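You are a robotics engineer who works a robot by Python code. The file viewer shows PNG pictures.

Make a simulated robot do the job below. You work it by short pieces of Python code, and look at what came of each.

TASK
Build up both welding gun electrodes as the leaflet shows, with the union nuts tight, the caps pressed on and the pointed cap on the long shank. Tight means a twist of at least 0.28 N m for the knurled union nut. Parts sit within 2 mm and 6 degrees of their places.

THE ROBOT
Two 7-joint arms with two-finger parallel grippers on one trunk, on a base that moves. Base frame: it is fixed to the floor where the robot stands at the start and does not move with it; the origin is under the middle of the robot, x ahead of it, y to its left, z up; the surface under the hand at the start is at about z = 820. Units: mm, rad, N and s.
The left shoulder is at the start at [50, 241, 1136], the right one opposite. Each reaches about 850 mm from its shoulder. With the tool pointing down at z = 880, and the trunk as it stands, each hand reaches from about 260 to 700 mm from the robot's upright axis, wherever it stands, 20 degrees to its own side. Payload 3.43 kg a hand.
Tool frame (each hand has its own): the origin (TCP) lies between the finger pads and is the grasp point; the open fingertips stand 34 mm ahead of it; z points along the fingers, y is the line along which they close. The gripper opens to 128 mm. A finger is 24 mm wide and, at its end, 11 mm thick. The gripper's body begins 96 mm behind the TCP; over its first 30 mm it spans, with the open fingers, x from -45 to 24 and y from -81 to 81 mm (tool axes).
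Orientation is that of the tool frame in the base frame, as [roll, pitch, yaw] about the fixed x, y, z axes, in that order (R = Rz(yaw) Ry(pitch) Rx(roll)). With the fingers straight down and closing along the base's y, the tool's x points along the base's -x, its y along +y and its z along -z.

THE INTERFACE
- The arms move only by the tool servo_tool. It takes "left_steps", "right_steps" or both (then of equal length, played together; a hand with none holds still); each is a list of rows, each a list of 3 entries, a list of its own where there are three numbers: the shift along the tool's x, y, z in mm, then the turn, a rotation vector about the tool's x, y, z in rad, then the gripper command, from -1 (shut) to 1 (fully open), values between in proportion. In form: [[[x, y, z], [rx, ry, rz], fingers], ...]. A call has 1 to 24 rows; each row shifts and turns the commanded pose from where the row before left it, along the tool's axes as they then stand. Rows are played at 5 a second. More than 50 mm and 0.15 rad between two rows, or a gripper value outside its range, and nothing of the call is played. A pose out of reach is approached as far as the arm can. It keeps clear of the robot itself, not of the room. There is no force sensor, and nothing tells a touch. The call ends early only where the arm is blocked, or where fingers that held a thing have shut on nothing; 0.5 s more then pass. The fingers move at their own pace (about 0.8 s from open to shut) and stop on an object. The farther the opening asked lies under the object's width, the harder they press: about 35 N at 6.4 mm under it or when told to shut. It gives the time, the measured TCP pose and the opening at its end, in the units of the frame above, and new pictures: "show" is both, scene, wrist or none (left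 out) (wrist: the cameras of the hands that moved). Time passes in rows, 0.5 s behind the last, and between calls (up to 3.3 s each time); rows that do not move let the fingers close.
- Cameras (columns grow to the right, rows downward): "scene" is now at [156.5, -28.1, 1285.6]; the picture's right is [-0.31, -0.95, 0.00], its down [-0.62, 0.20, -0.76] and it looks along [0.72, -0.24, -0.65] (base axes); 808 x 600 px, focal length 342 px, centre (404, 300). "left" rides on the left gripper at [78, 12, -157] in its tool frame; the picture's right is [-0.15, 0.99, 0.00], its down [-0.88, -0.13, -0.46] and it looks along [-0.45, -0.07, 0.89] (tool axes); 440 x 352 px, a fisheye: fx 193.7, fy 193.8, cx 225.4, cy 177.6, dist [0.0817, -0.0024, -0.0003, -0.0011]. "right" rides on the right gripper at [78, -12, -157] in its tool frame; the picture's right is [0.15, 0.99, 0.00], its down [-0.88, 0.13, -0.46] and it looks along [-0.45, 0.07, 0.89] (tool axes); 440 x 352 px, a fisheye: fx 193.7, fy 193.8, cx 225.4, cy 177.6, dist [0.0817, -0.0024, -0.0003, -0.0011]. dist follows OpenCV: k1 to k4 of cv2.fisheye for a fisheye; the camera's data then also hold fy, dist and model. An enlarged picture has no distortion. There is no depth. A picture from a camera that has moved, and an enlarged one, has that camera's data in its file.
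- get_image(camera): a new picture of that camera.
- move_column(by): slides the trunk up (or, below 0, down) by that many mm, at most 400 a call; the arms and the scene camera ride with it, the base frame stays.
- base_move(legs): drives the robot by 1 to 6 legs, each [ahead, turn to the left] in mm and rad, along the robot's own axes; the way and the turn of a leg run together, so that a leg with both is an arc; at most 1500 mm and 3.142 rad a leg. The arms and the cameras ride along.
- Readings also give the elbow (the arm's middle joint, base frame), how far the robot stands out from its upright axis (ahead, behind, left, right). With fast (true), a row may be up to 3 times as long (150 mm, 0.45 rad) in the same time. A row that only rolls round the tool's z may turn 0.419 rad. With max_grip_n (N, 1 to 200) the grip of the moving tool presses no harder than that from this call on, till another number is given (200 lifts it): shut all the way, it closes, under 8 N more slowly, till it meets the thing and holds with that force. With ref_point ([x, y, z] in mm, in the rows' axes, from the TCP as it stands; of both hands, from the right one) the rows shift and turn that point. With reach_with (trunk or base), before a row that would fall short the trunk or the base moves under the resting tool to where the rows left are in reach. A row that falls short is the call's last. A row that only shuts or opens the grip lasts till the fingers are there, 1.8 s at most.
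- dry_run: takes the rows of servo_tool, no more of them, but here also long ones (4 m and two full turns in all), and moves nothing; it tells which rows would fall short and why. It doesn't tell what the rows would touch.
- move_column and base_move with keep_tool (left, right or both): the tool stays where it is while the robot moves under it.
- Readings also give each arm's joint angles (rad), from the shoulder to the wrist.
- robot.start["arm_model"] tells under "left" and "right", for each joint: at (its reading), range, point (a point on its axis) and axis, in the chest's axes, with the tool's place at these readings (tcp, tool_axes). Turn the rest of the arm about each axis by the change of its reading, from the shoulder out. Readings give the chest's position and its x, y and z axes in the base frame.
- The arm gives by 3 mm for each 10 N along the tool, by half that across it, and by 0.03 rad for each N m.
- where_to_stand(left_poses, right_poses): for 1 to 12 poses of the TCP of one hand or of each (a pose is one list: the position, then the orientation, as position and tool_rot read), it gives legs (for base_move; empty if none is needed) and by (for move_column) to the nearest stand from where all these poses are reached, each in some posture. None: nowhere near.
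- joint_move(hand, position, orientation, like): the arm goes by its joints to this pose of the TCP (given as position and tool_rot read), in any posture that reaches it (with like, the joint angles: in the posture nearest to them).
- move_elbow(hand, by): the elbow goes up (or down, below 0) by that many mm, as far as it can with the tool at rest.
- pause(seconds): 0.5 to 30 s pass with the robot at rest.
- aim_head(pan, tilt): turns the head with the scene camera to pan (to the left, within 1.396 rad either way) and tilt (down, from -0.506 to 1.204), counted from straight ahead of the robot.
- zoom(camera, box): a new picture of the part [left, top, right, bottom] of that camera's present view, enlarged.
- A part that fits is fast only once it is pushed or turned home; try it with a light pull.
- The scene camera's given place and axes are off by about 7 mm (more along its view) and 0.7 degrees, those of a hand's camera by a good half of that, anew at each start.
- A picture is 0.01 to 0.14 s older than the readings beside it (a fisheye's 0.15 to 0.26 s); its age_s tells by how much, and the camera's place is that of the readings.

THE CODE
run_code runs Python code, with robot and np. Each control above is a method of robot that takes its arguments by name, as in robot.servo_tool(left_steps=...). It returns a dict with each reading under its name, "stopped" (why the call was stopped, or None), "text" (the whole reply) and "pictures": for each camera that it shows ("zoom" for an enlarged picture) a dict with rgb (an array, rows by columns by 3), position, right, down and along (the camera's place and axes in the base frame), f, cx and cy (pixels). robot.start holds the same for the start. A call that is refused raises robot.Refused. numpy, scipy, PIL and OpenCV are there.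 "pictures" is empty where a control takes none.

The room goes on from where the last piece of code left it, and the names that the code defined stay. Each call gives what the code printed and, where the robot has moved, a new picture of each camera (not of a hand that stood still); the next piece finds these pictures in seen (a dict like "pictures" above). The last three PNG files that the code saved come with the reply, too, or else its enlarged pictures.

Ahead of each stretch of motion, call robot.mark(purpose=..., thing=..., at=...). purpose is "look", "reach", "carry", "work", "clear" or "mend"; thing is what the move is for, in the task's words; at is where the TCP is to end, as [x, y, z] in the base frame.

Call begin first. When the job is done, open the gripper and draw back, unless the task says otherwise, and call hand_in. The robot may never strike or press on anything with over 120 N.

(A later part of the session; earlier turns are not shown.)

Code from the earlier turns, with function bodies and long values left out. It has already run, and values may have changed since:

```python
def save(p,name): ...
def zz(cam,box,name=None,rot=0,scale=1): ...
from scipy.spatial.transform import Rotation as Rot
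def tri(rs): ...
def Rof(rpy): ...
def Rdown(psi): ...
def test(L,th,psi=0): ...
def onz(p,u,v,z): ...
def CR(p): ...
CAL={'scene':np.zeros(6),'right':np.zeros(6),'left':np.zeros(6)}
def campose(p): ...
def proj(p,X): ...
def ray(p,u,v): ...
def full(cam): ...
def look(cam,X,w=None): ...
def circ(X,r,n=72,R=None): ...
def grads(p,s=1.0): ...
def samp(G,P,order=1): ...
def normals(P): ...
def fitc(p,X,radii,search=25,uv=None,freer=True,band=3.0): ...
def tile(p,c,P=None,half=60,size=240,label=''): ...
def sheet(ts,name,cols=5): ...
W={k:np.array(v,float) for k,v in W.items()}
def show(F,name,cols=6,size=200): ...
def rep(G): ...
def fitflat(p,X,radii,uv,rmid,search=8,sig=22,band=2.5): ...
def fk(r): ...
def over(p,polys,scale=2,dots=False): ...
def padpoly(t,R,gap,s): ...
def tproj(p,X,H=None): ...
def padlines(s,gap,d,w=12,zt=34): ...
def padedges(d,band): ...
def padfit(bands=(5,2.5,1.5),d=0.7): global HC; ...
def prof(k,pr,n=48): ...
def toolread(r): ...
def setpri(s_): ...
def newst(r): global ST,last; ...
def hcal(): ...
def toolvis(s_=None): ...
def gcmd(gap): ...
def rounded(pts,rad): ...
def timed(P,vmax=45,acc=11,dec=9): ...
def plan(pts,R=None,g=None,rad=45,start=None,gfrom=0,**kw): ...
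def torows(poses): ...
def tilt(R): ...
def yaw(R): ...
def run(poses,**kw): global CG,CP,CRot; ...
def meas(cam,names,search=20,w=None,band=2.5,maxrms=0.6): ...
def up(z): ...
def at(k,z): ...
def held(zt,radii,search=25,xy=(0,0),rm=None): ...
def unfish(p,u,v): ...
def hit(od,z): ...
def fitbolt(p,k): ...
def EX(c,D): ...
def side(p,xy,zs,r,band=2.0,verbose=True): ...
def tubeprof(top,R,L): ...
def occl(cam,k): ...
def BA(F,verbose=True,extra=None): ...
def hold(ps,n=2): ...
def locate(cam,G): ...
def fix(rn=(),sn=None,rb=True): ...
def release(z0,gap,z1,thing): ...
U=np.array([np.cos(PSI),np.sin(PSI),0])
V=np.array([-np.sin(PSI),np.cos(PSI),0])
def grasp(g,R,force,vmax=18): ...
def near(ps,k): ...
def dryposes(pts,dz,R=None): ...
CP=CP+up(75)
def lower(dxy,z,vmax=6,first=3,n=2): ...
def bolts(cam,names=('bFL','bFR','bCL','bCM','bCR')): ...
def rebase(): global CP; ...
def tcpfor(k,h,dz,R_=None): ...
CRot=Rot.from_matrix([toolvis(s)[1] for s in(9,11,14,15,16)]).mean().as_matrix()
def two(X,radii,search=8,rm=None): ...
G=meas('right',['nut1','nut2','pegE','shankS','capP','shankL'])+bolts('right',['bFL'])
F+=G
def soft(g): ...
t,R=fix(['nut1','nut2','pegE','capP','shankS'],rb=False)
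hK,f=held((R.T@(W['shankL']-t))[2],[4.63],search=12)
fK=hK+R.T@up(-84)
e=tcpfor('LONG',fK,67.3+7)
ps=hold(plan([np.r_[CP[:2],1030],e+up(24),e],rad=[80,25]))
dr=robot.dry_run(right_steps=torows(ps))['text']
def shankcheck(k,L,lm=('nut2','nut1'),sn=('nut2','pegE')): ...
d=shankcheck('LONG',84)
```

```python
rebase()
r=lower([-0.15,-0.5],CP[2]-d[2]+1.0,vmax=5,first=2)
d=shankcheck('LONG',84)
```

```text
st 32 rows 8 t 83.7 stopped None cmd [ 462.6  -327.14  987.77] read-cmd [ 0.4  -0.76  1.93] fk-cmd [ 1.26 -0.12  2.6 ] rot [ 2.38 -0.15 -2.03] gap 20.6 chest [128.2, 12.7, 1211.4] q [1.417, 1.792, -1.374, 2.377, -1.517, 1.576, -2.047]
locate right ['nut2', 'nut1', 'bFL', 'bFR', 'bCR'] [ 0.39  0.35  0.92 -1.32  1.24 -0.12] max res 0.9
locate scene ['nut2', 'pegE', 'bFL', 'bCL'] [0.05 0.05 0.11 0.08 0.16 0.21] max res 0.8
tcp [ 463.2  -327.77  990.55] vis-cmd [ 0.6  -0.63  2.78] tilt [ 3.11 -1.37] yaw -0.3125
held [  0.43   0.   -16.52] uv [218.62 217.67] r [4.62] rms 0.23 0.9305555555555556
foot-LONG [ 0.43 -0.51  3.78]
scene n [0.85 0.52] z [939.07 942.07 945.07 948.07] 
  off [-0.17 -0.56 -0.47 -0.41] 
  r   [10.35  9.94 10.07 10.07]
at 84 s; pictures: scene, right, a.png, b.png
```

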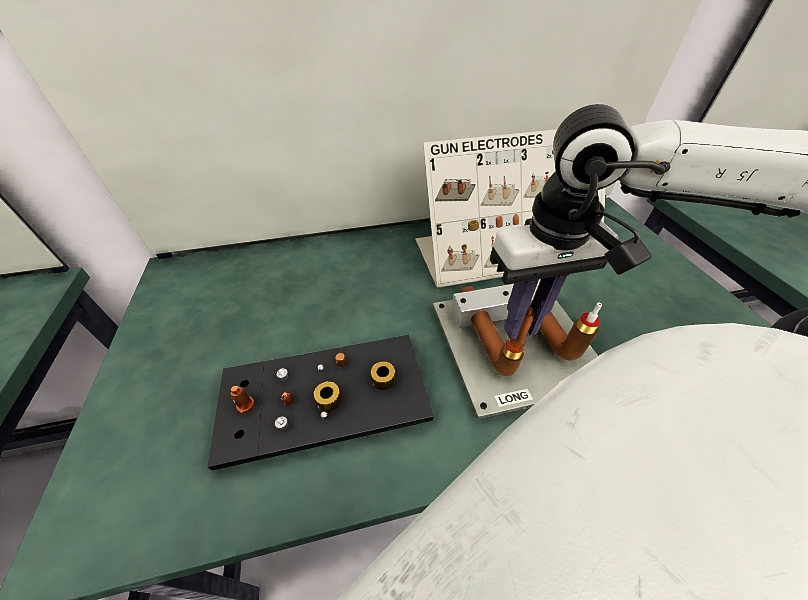

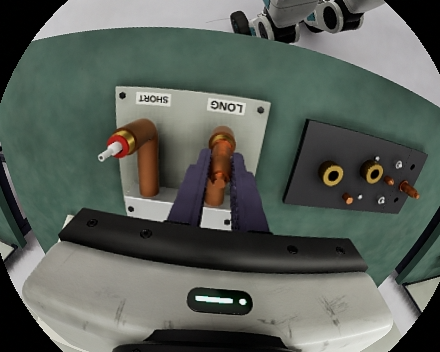

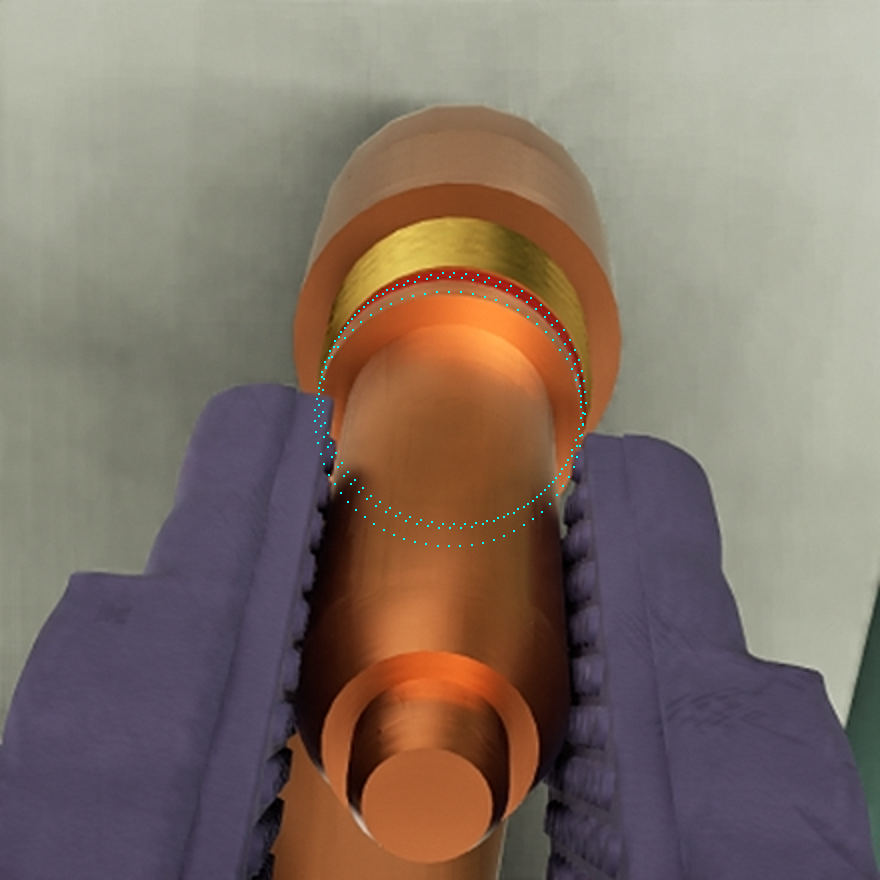

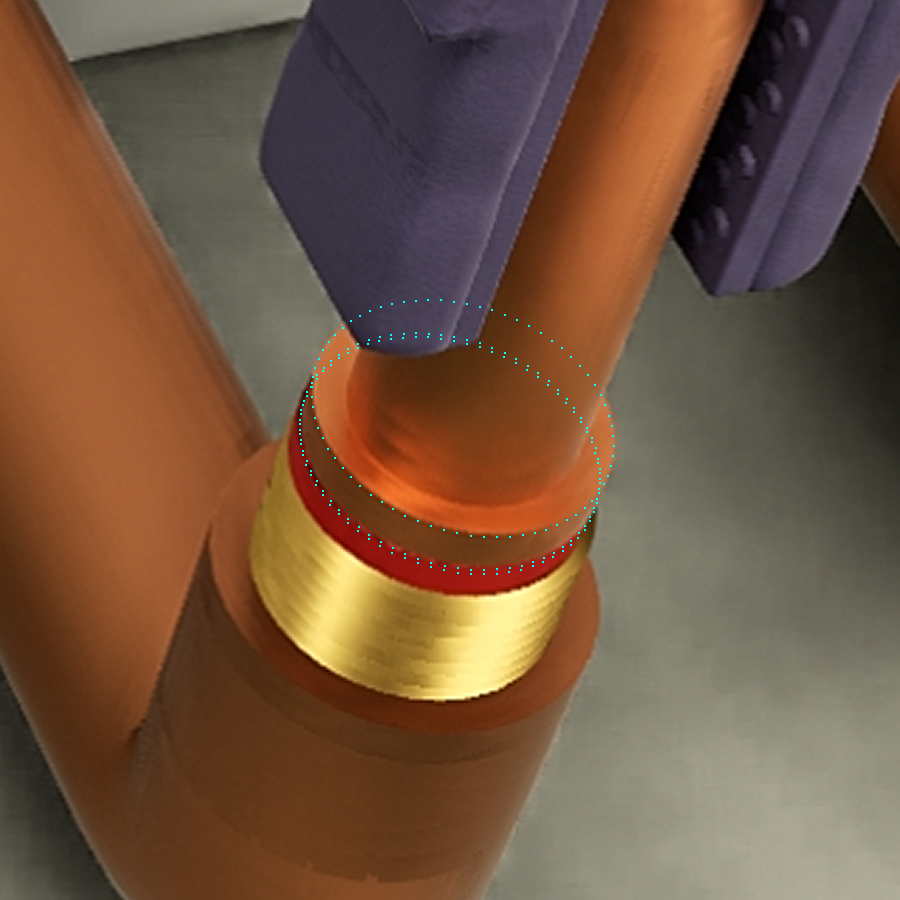

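```python
r=release(989.3,40,1058,"long shank")
robot.mark(purpose="reach",thing="short shank",at=list(W['shankS']+up(-5)))
ps=hold(plan([at('shankS',1020),W['shankS']+up(12)],rad=70))
r=run(ps)
G=meas('right',['nut1','nut2','pegE','shankS','capP','capF']);F+=G;BA(F,False,EX)
t,R=toolvis();print('vis-cmd',t-CP,tilt(R),yaw(R),'part in tool',R.T@(W['shankS']-t),W['shankS'])
assert np.linalg.norm((R.T@(W['shankS']-t))[:2])<6
rebase()
r=grasp(soft(W['shankS']-R@[0,0,-5]),CRot,25,vmax=10)
t,R=fix(['nut1','nut2','pegE','capP','capF'],['nut2','nut1'],rb=False)
hK,f=held((R.T@(W['shankS']-t))[2],[4.63],search=12);print(R.T@(W['shankS']-t))
over(f['p'],[circ(t+R@hK,4.63)],2,True).save('a.png')
over(look('scene',W['LONG']+up(40)),[circ(W['LONG']+up(88),4.63,24)],1.5,True).save('b.png')
```

```text
st 33 rows 8 t 85.9 stopped None cmd [ 462.6  -327.14 1058.  ] read-cmd [-0.4  -2.66 -1.5 ] fk-cmd [ 0.09 -1.66 -1.24] rot [ 3.87 -0.   -2.44] gap 39.5 chest [128.4, 12.5, 1211.4] q [1.506, 1.759, -1.182, 2.335, -1.335, 1.792, -2.03]
st 34 rows 19 t 89.8 stopped None cmd [633.09  73.82 900.63] read-cmd [2.81 0.38 2.27] fk-cmd [3.02 1.52 0.99] rot [ 2.44  0.42 -2.45] gap 39.5 chest [128.4, 12.5, 1211.7] q [1.372, 0.225, -1.511, 1.307, -1.765, 1.534, -1.555]
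BA rms 0.45 []
vis-cmd [1.87 1.02 1.36] [3.58 0.06] -0.312250669989452 part in tool [ 1.31 -1.72 13.09] [633.24  73.61 888.9 ]
st 35 rows 6 t 92.4 stopped None cmd [633.68  73.92 883.9 ] read-cmd [-0.58 -3.02  0.4 ] fk-cmd [ 0.84 -2.39  0.98] rot [ 3.25 -0.22 -2.24] gap 20.1 chest [128.4, 12.5, 1211.7] q [1.346, 0.236, -1.527, 1.314, -1.784, 1.504, -1.555]
locate right ['nut1', 'nut2', 'pegE', 'capP', 'capF'] [-0.33 -0.19  0.11 -0.66  0.56  0.93] max res 1.5
locate scene ['nut2', 'nut1', 'bFL', 'bCL'] [ 0.1   0.12  0.08 -0.03  0.34  0.13] max res 0.7
tcp [632.7   70.68 884.38] vis-cmd [-0.98 -3.24  0.48] tilt [3.86 0.17] yaw -0.3117
held [ 0.94  0.   -4.52] uv [221.59 212.68] r [4.63] rms 0.17 0.9722222222222222
[ 0.37  2.96 -4.52]
at 92 s; pictures: scene, right, a.png, b.png
```

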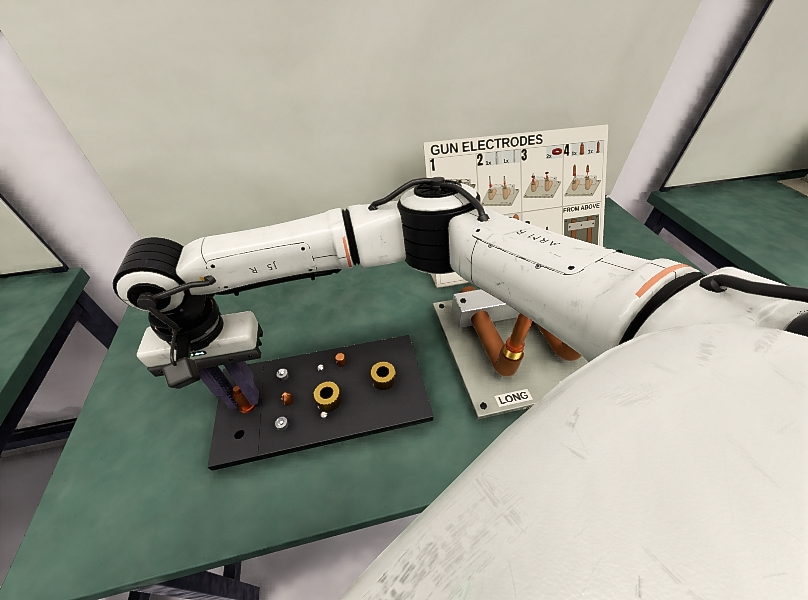

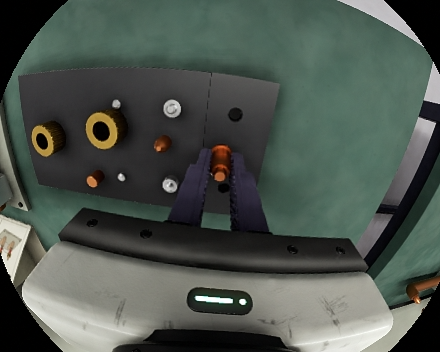

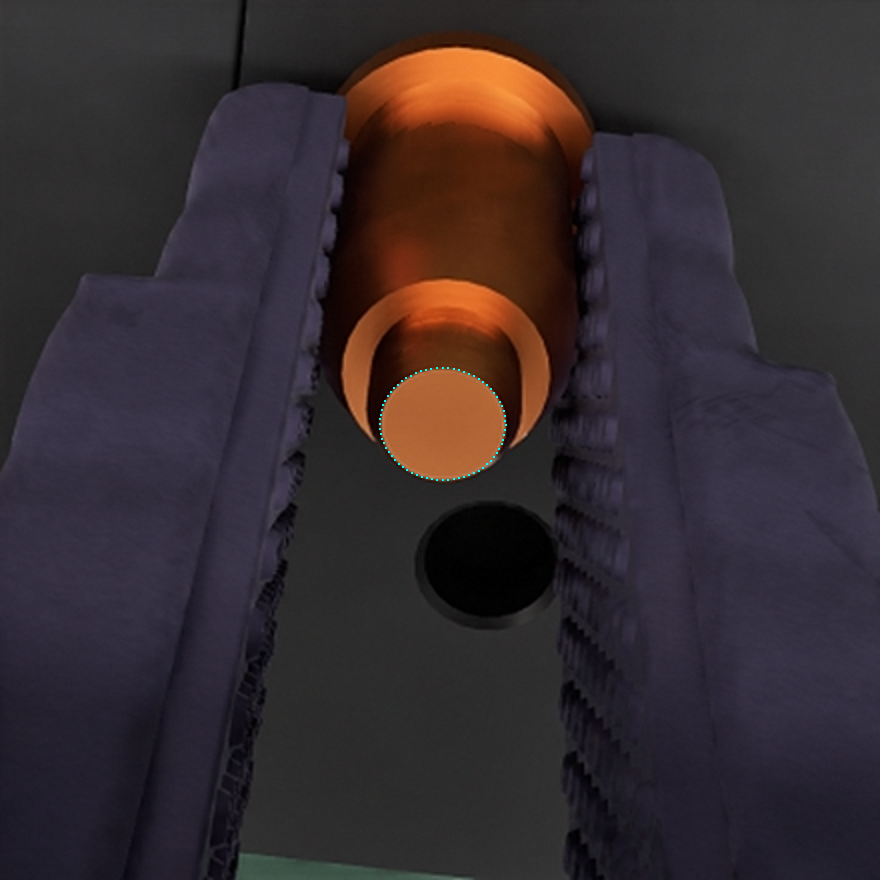

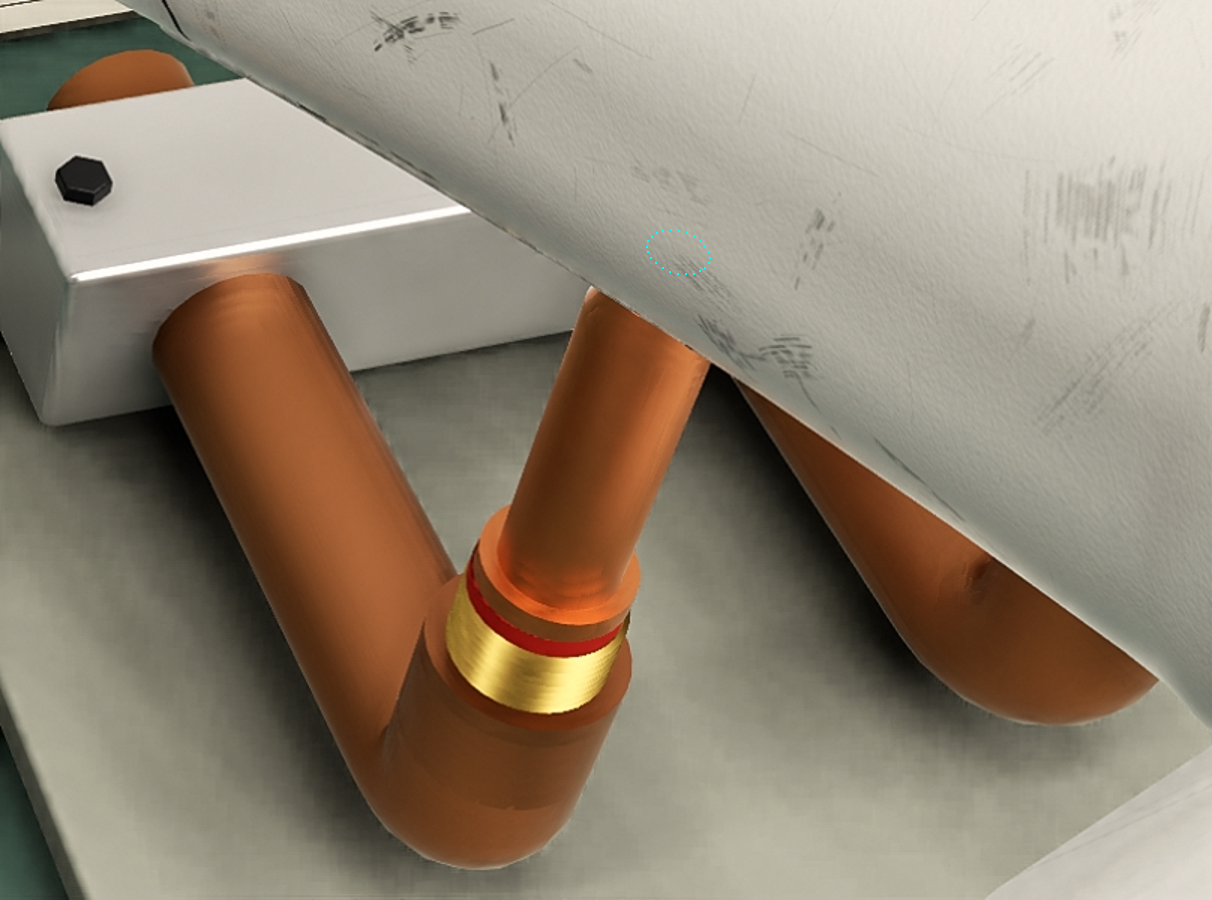

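```python
fK=hK+R.T@up(-54);rebase()
e=tcpfor('SHORT',fK,37.3+7)
robot.mark(purpose="carry",thing="short shank",at=list(tcpfor('SHORT',fK,4)))
ps=hold(plan([np.r_[CP[:2],1000],e+up(28)+70*U+140*V,e+up(25),e],rad=[70,90,25]),3)
dr=robot.dry_run(right_steps=torows(ps))['text'];print(len(ps),near(ps,'LONG'),dr);assert dr.startswith('every')
r=run(ps)
d=shankcheck('SHORT',54)
Y,fs=two(W['LONG']+up(88),[4.63],search=10)
```

```text
23 (np.float64(52.7), np.float64(1069.2)) every row is in reach
st 36 rows 23 t 97.1 stopped None cmd [ 427.17 -441.81 1043.23] read-cmd [-1.27  1.81 -1.83] fk-cmd [-1.78  2.74 -0.97] rot [ 2.29  0.99 -0.57] gap 20.1 chest [128.4, 12.4, 1211.7] q [1.452, 2.117, -1.255, 2.215, -1.393, 1.702, -2.517]
locate right ['nut2', 'nut1', 'bFL', 'bFR', 'bCL'] [-0.5   0.54  1.03 -0.06 -0.12  0.  ] max res 0.9
locate scene ['nut2', 'pegE', 'bFL', 'bCL', 'bCM', 'bBL'] [-0.07  0.05  0.04  0.15 -0.08  0.22] max res 1.1
tcp [ 425.42 -439.47 1042.44] vis-cmd [-1.76  2.33 -0.79] tilt [ 3.33 -0.19] yaw -0.3109
held [ 0.91  0.   -4.52] uv [221.57 212.83] r [4.62] rms 0.18 0.9444444444444444
foot-SHORT [-1.78  2.31 43.51]
scene n [0.94 0.34] z [1008.96 1011.96 1014.96 1017.96] 
  off [-0.19 -0.33  0.55  0.06] 
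  r   [ 9.81 10.11 11.01 10.52]
two: off [ 0.55 -0.57 -0.48] miss [0.05 0.05] [(array([4.6]), np.float64(0.05), np.float64(1.0)), (array([4.62]), np.float64(0.11), np.float64(1.0))]
at 97 s; pictures: scene, right, a.png, b.png
```

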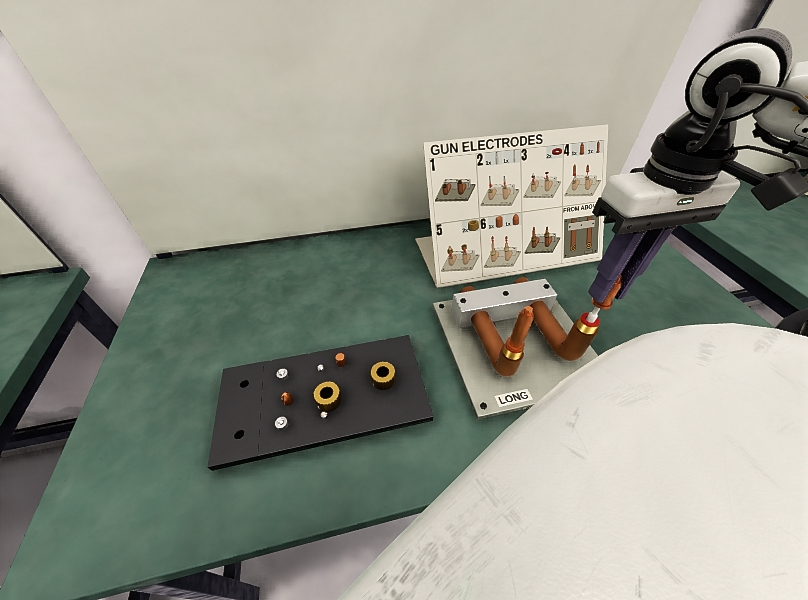

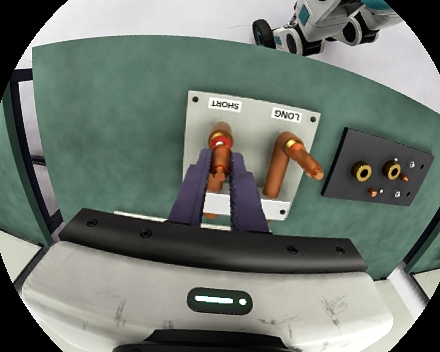

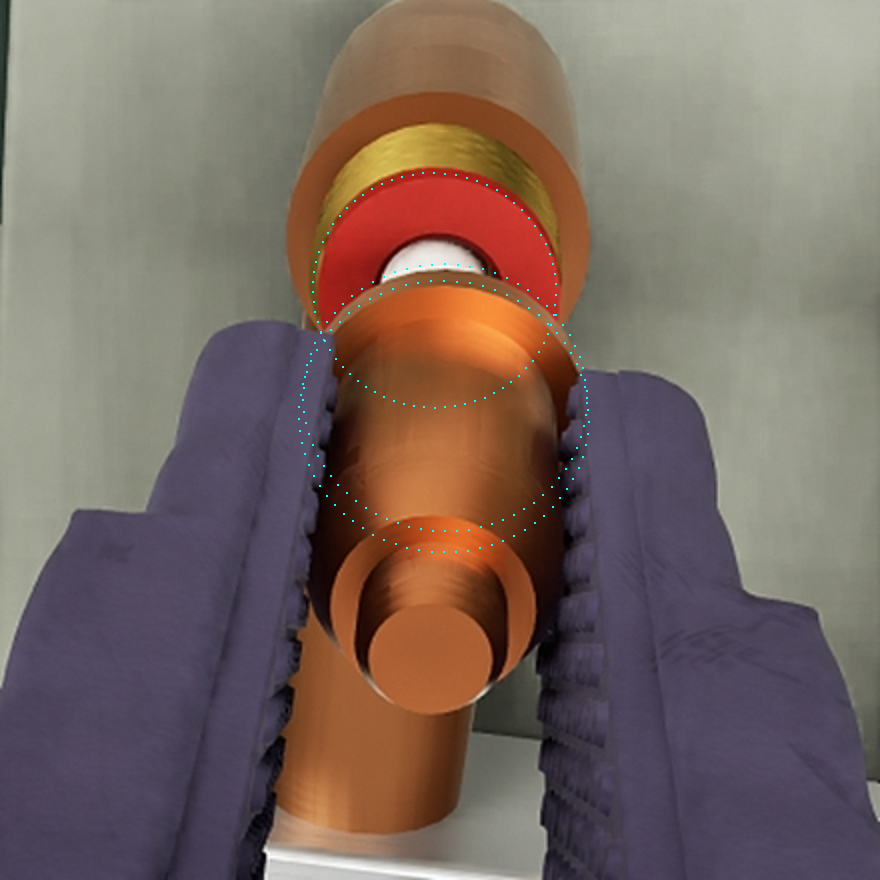

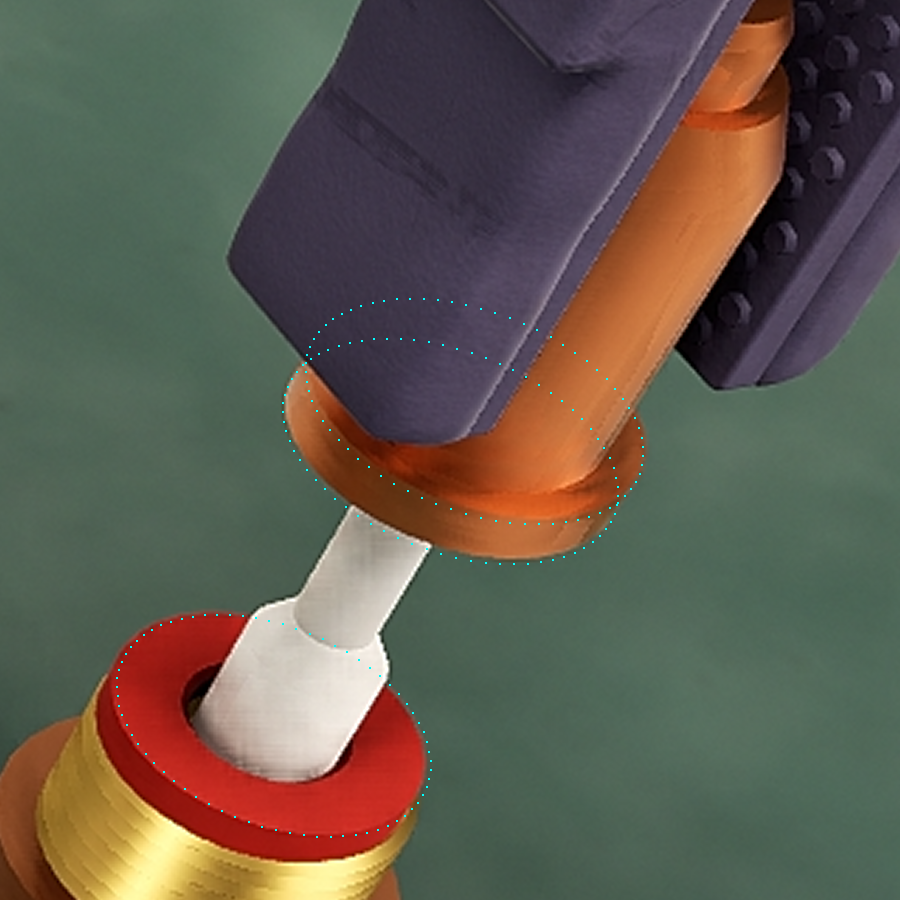

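```python
rebase()
r=lower([1.4,-2.0],CP[2]-d[2]+21,vmax=8,first=2.5)
d=shankcheck('SHORT',54)
assert np.linalg.norm(d[:2])<1.5 and d[2]<23
rebase()
r=lower(-0.75*(d[:2]+[0.1,0]),CP[2]-d[2]+1.0,vmax=5,first=2)
d=shankcheck('SHORT',54)
```

```text
st 37 rows 9 t 99.0 stopped None cmd [ 426.82 -441.47 1019.92] read-cmd [-0.72 -1.03 -1.22] fk-cmd [-0.96 -0.82 -1.56] rot [ 1.79  0.64 -2.87] gap 20.1 chest [128.4, 12.4, 1211.7] q [1.431, 2.131, -1.333, 2.222, -1.442, 1.618, -2.531]
locate right ['nut2', 'nut1', 'bFL', 'bFR', 'bCL'] [-0.32  0.45  0.02 -0.38  0.51  0.99] max res 0.5
locate scene ['nut2', 'pegE', 'bFL', 'bCL', 'bCM', 'bBL'] [-0.02 -0.    0.1   0.09  0.04  0.13] max res 0.9
tcp [ 425.72 -442.03 1018.69] vis-cmd [-1.1  -0.56 -1.24] tilt [ 3.06 -1.01] yaw -0.3122
held [ 0.92  0.   -4.52] uv [221.57 212.8 ] r [4.62] rms 0.19 0.9583333333333334
foot-SHORT [-1.5  -0.28 19.76]
scene n [0.94 0.34] z [985.2 988.2 991.2 994.2] 
  off [-0.4   0.33  0.76 -0.42] 
  r   [ 9.9  10.69 11.14  9.98]
Traceback (most recent call last):
  File "code46", line 4, in <module>
    assert np.linalg.norm(d[:2])<1.5 and d[2]<23
           ^^^^^^^^^^^^^^^^^^^^^^^^^^^^^^^^^^^^^
AssertionError
at 99 s; pictures: scene, right, a.png, b.png
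```

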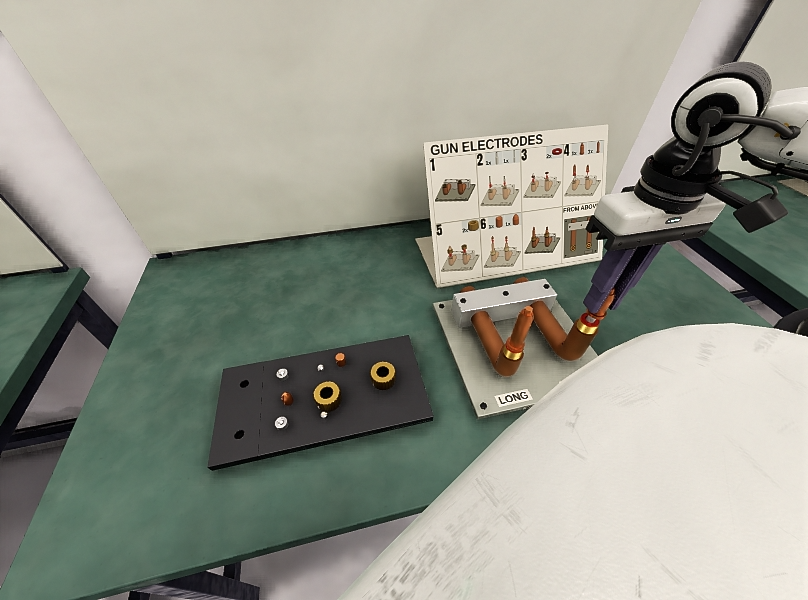

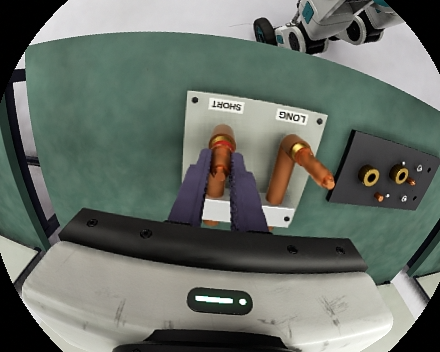

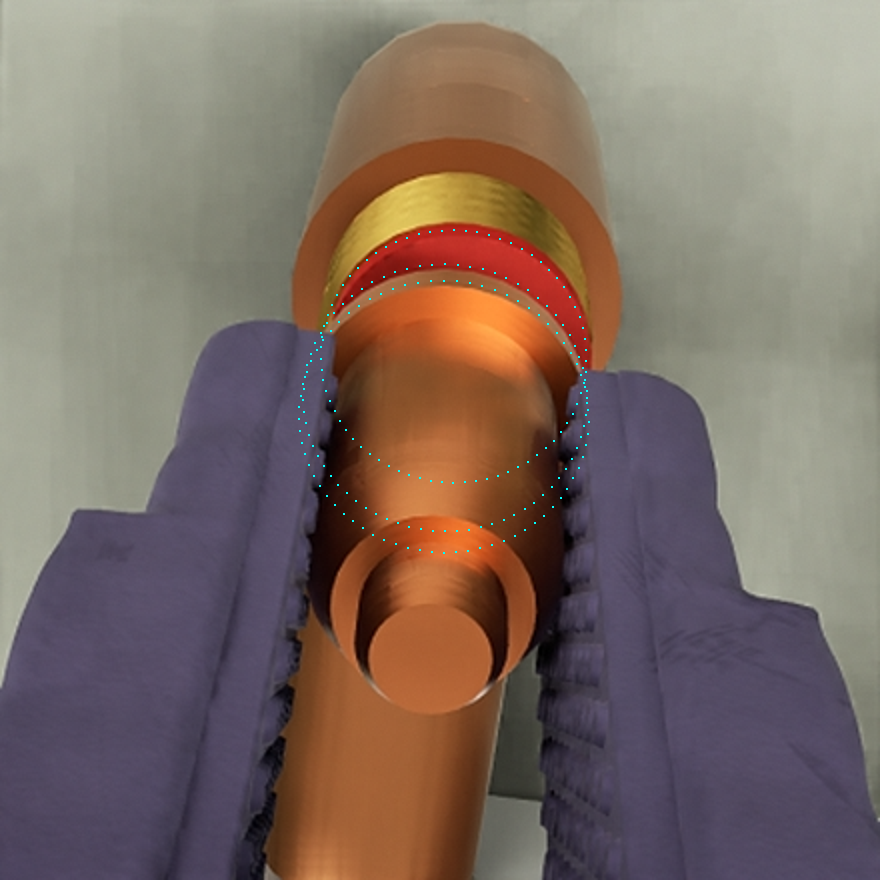

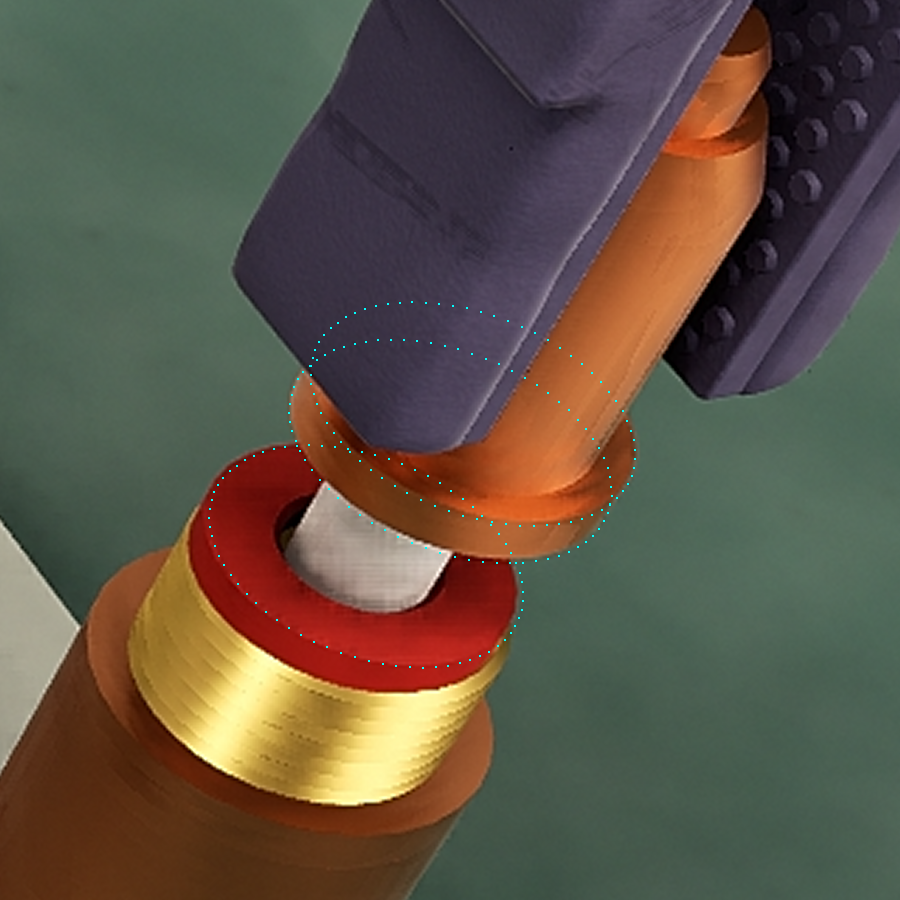

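```python
rebase()
r=lower([1.05,0.1],CP[2]-d[2]+1.0,vmax=5,first=2)
d=shankcheck('SHORT',54)
```

```text
st 38 rows 8 t 100.7 stopped None cmd [ 426.77 -441.93  999.92] read-cmd [ 0.73 -0.07  1.98] fk-cmd [ 1.83 -0.04  2.55] rot [ 2.24  4.26 -1.63] gap 20.1 chest [128.0, 13.0, 1211.8] q [1.412, 2.121, -1.382, 2.218, -1.473, 1.564, -2.531]
locate right ['nut2', 'nut1', 'bFL', 'bFR', 'bCL'] [ 0.43 -0.07  0.56  0.23 -0.94  0.12] max res 0.8
locate scene ['nut2', 'pegE', 'bFL', 'bCL', 'bCM'] [ 0.11  0.13  0.16 -0.13  0.33 -0.01] max res 1.1
tcp [ 428.08 -442.02 1002.53] vis-cmd [ 1.32 -0.09  2.61] tilt [0.88 0.05] yaw -0.3118
held [ 0.92  0.   -4.52] uv [221.58 212.78] r [4.62] rms 0.19 0.9583333333333334
foot-SHORT [ 0.76 -0.22  3.61]
scene n [0.94 0.34] z [969.05 972.05 975.05 978.05] 
  off [-0.2   0.76 -0.39  0.51] 
  r   [10.06 10.54  9.89 10.79]
at 101 s; pictures: scene, right, a.png, b.png
```

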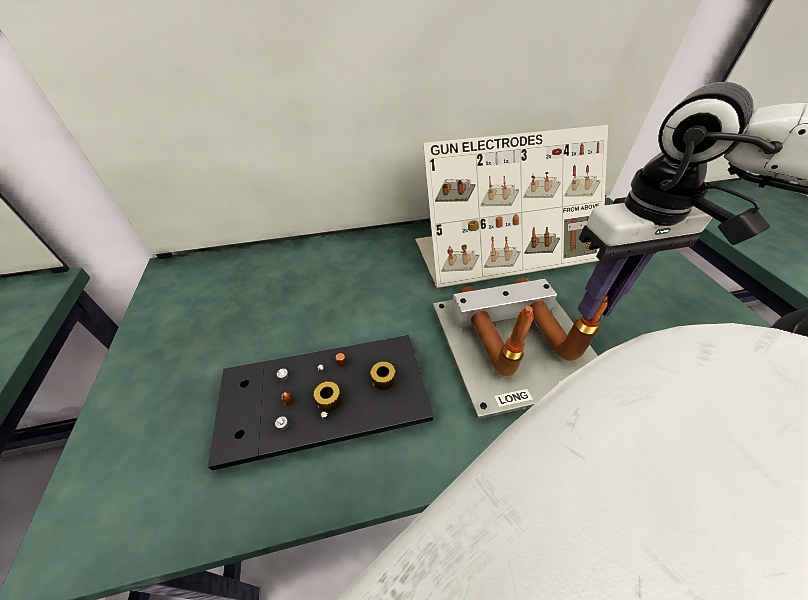

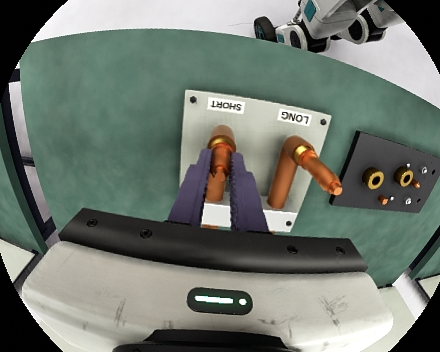

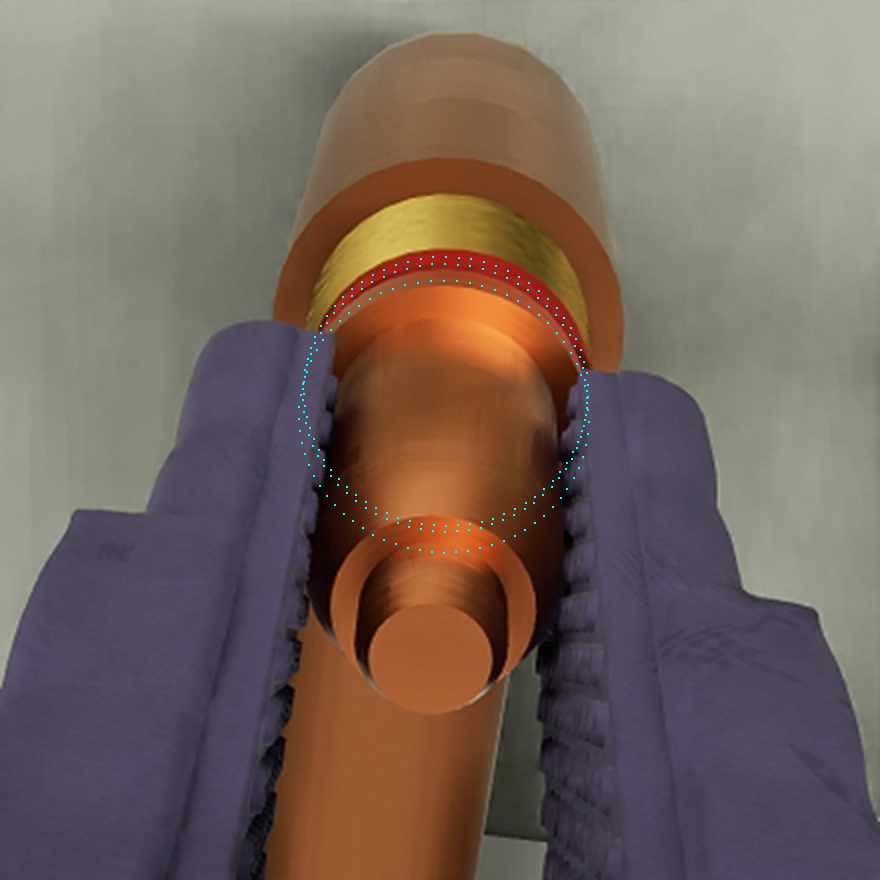

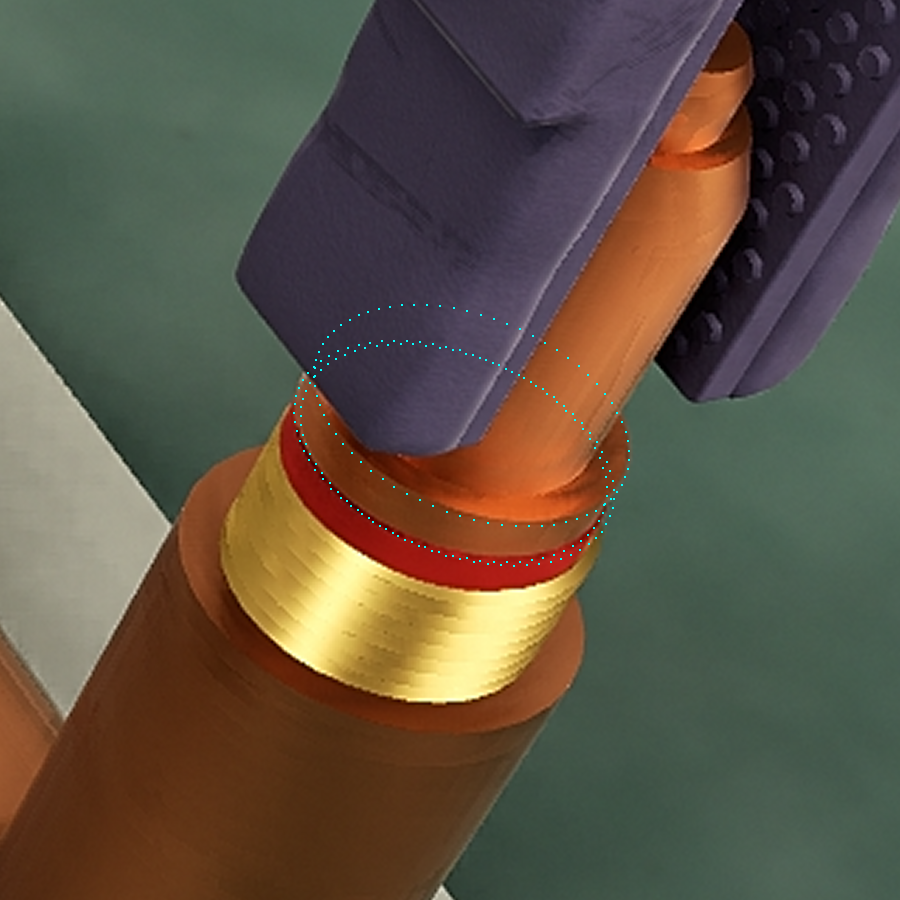

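```python
def release(z0,gap,z1,thing,dxy=(0,0)):
    xy=CP[:2]+dxy
    robot.mark(purpose="clear",thing=thing,at=[float(xy[0]),float(xy[1]),float(z1)])
    c=np.r_[xy,z0];ps=[]
    if np.linalg.norm(c-CP)>0.3: ps=plan([c],vmax=6,acc=6,dec=6)
    ps+=[(c,CRot,gcmd(gap))];ps+=plan([np.r_[xy,z1]],start=ps[-1],acc=10,dec=15)
    return run(ps)
CRot=Rot.from_matrix([toolvis(s)[1] for s in(28,29,30,31,34,35,36,37)]).mean().as_matrix();print(tilt(CRot),yaw(CRot))
r=release(1001.8,42,1060,"short shank",dxy=(-0.4,0.1))
robot.mark(purpose="reach",thing="union nut",at=list(W['nut2']+up(14)))
PS1=0.42
ps=hold(plan([at('LONG',1068)+25*U,at('nut2',1010),W['nut2']+up(40)],R=Rdown(PS1),g=gcmd(60),rad=[50,70]));print(near(ps,'LONG'))
r=run(ps)
G=meas('right',['nut1','nut2','pegE','capP','capF'])+bolts('right',['bFL','bCL'])+meas('scene',['nut1','pegE','capP'])+bolts('scene',['bFL','bCL','bCM']);F+=G;BA(F,False,EX)
t,R=toolvis();print('vis-cmd',t-CP,tilt(R),yaw(R),'part in tool',R.T@(W['nut2']-t),W['nut2'],CAL['right']*[1,1,1,1e3,1e3,1e3])
pr=look('right',W['nut2']);over(pr,[circ(W['nut2'],11),circ(W['nut2']-up(4),11),circ(W['nut2']-up(25),21)],2,True).save('a.png')
over(look('scene',(W['LONG']+W['SHORT'])/2+up(40)),[circ(W['LONG']+up(87.5),4.63,24),circ(W['SHORT']+up(57.5),4.63,24)],1.5,True).save('b.png')
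for row in ([[0.1,0.1,0.2],[0,0,0.4],-1],):
    try: print(robot.dry_run(right_steps=[row])['text'])
    except Exception as e: print(e)
```

```text
[ 3.45 -0.71] -0.31191132370199803
st 39 rows 8 t 103.1 stopped None cmd [ 426.37 -441.83 1060.  ] read-cmd [ 1.53 -0.47 -0.4 ] fk-cmd [ 1.28 -0.04 -1.26] rot [-0.8   1.31 -0.66] gap 42.1 chest [128.4, 12.5, 1211.1] q [1.447, 2.1, -1.192, 2.185, -1.361, 1.754, -2.519]
(np.float64(22.8), np.float64(1063.3))
st 40 rows 16 t 106.4 stopped None cmd [ 561.13 -142.54  900.5 ] read-cmd [ 2.07  1.84 -0.6 ] fk-cmd [2.37 0.91 0.02] rot [ 0.69 -2.64 -3.52] gap 59.9 chest [128.4, 12.5, 1211.2] q [1.175, 0.965, -1.351, 2.035, -1.82, 1.571, -2.318]
rejected nut1 [0.22 2.68] [11.01] 0.5775232241439443 0.3194444444444444
rejected capP [-4.94 -2.09] [2.36] 0.5737159833590735 0.4861111111111111
BA rms 0.44 []
vis-cmd [ 1.61  1.15 -0.37] [2.73 0.77] 0.41663139565550517 part in tool [ 1.98 -0.11 39.52] [ 561.08 -142.26  860.6 ] [ 0.16 -0.06 -0.08  0.29  0.09 -0.85]
every row is in reach
at 106 s; pictures: scene, right, a.png, b.png
```

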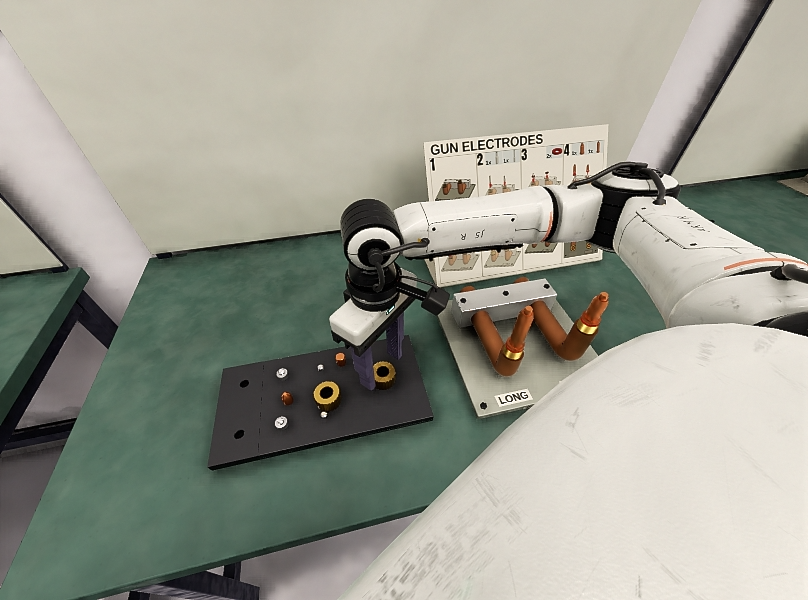

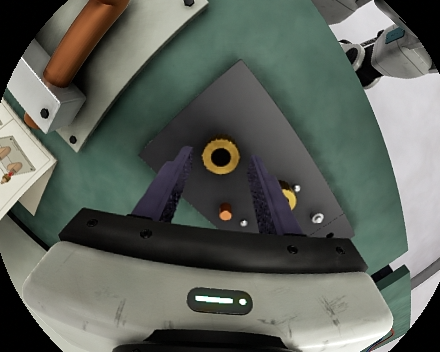

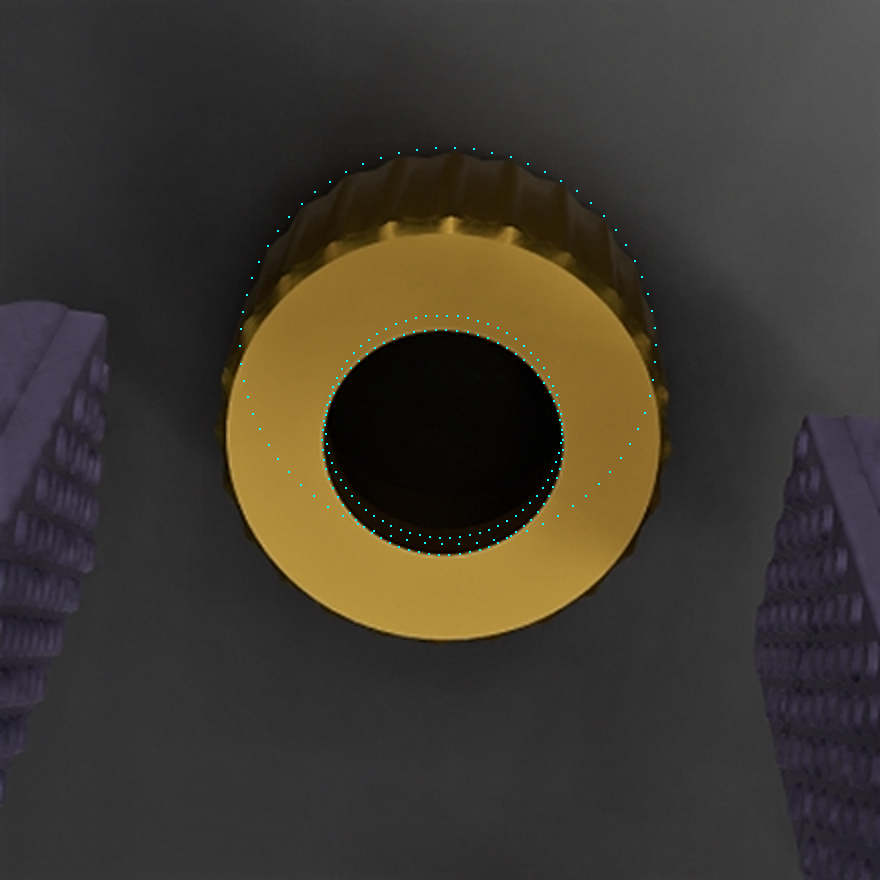

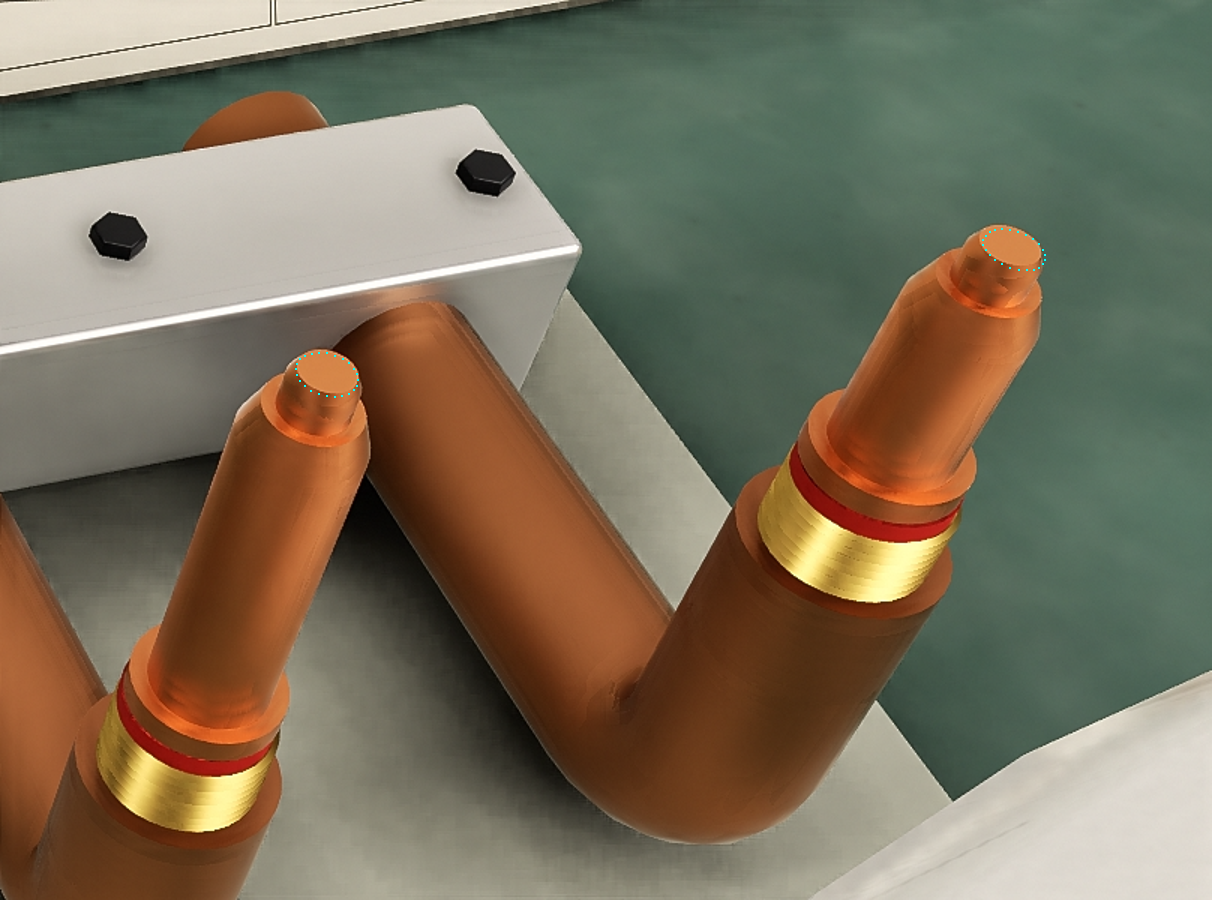

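```python
rebase();CRot=Rot.from_matrix([CRot,R]).mean().as_matrix()
r=grasp(soft(W['nut2']-R@[0,0,14]),CRot,35,vmax=12)
t,R=fix(['pegE','capF'])
hN,f=held((R.T@(W['nut2']-t))[2],[11.0],search=15);print(R.T@(W['nut2']-t))
over(f['p'],[circ(t+R@hN,11)],2,True).save('a.png')
```

```text
st 41 rows 7 t 108.7 stopped None cmd [ 561.46 -142.05  874.6 ] read-cmd [-0.46 -0.85  0.9 ] fk-cmd [ 0.45 -0.8  -0.43] rot [-0.55  0.54 -1.26] gap 41.0 chest [128.4, 12.5, 1211.2] q [1.127, 0.96, -1.379, 2.014, -1.873, 1.52, -2.327]
rejected capF [1.86 0.82] [7.19] 0.21601404002228028 0.4861111111111111
locate right ['pegE', 'bCL'] [ 0.65  0.04 -0.76  0.41 -0.11 -0.74] max res 0.2
tcp [ 561.7  -142.85  874.76] vis-cmd [ 0.23 -0.81  0.16] tilt [0.94 0.24] yaw 0.4163
held [ 0.31  0.11 14.16] uv [223.77 220.71] r [10.95] rms 0.04 1.0
[ 0.34  0.8  14.16]
at 109 s; pictures: scene, right, a.png
```

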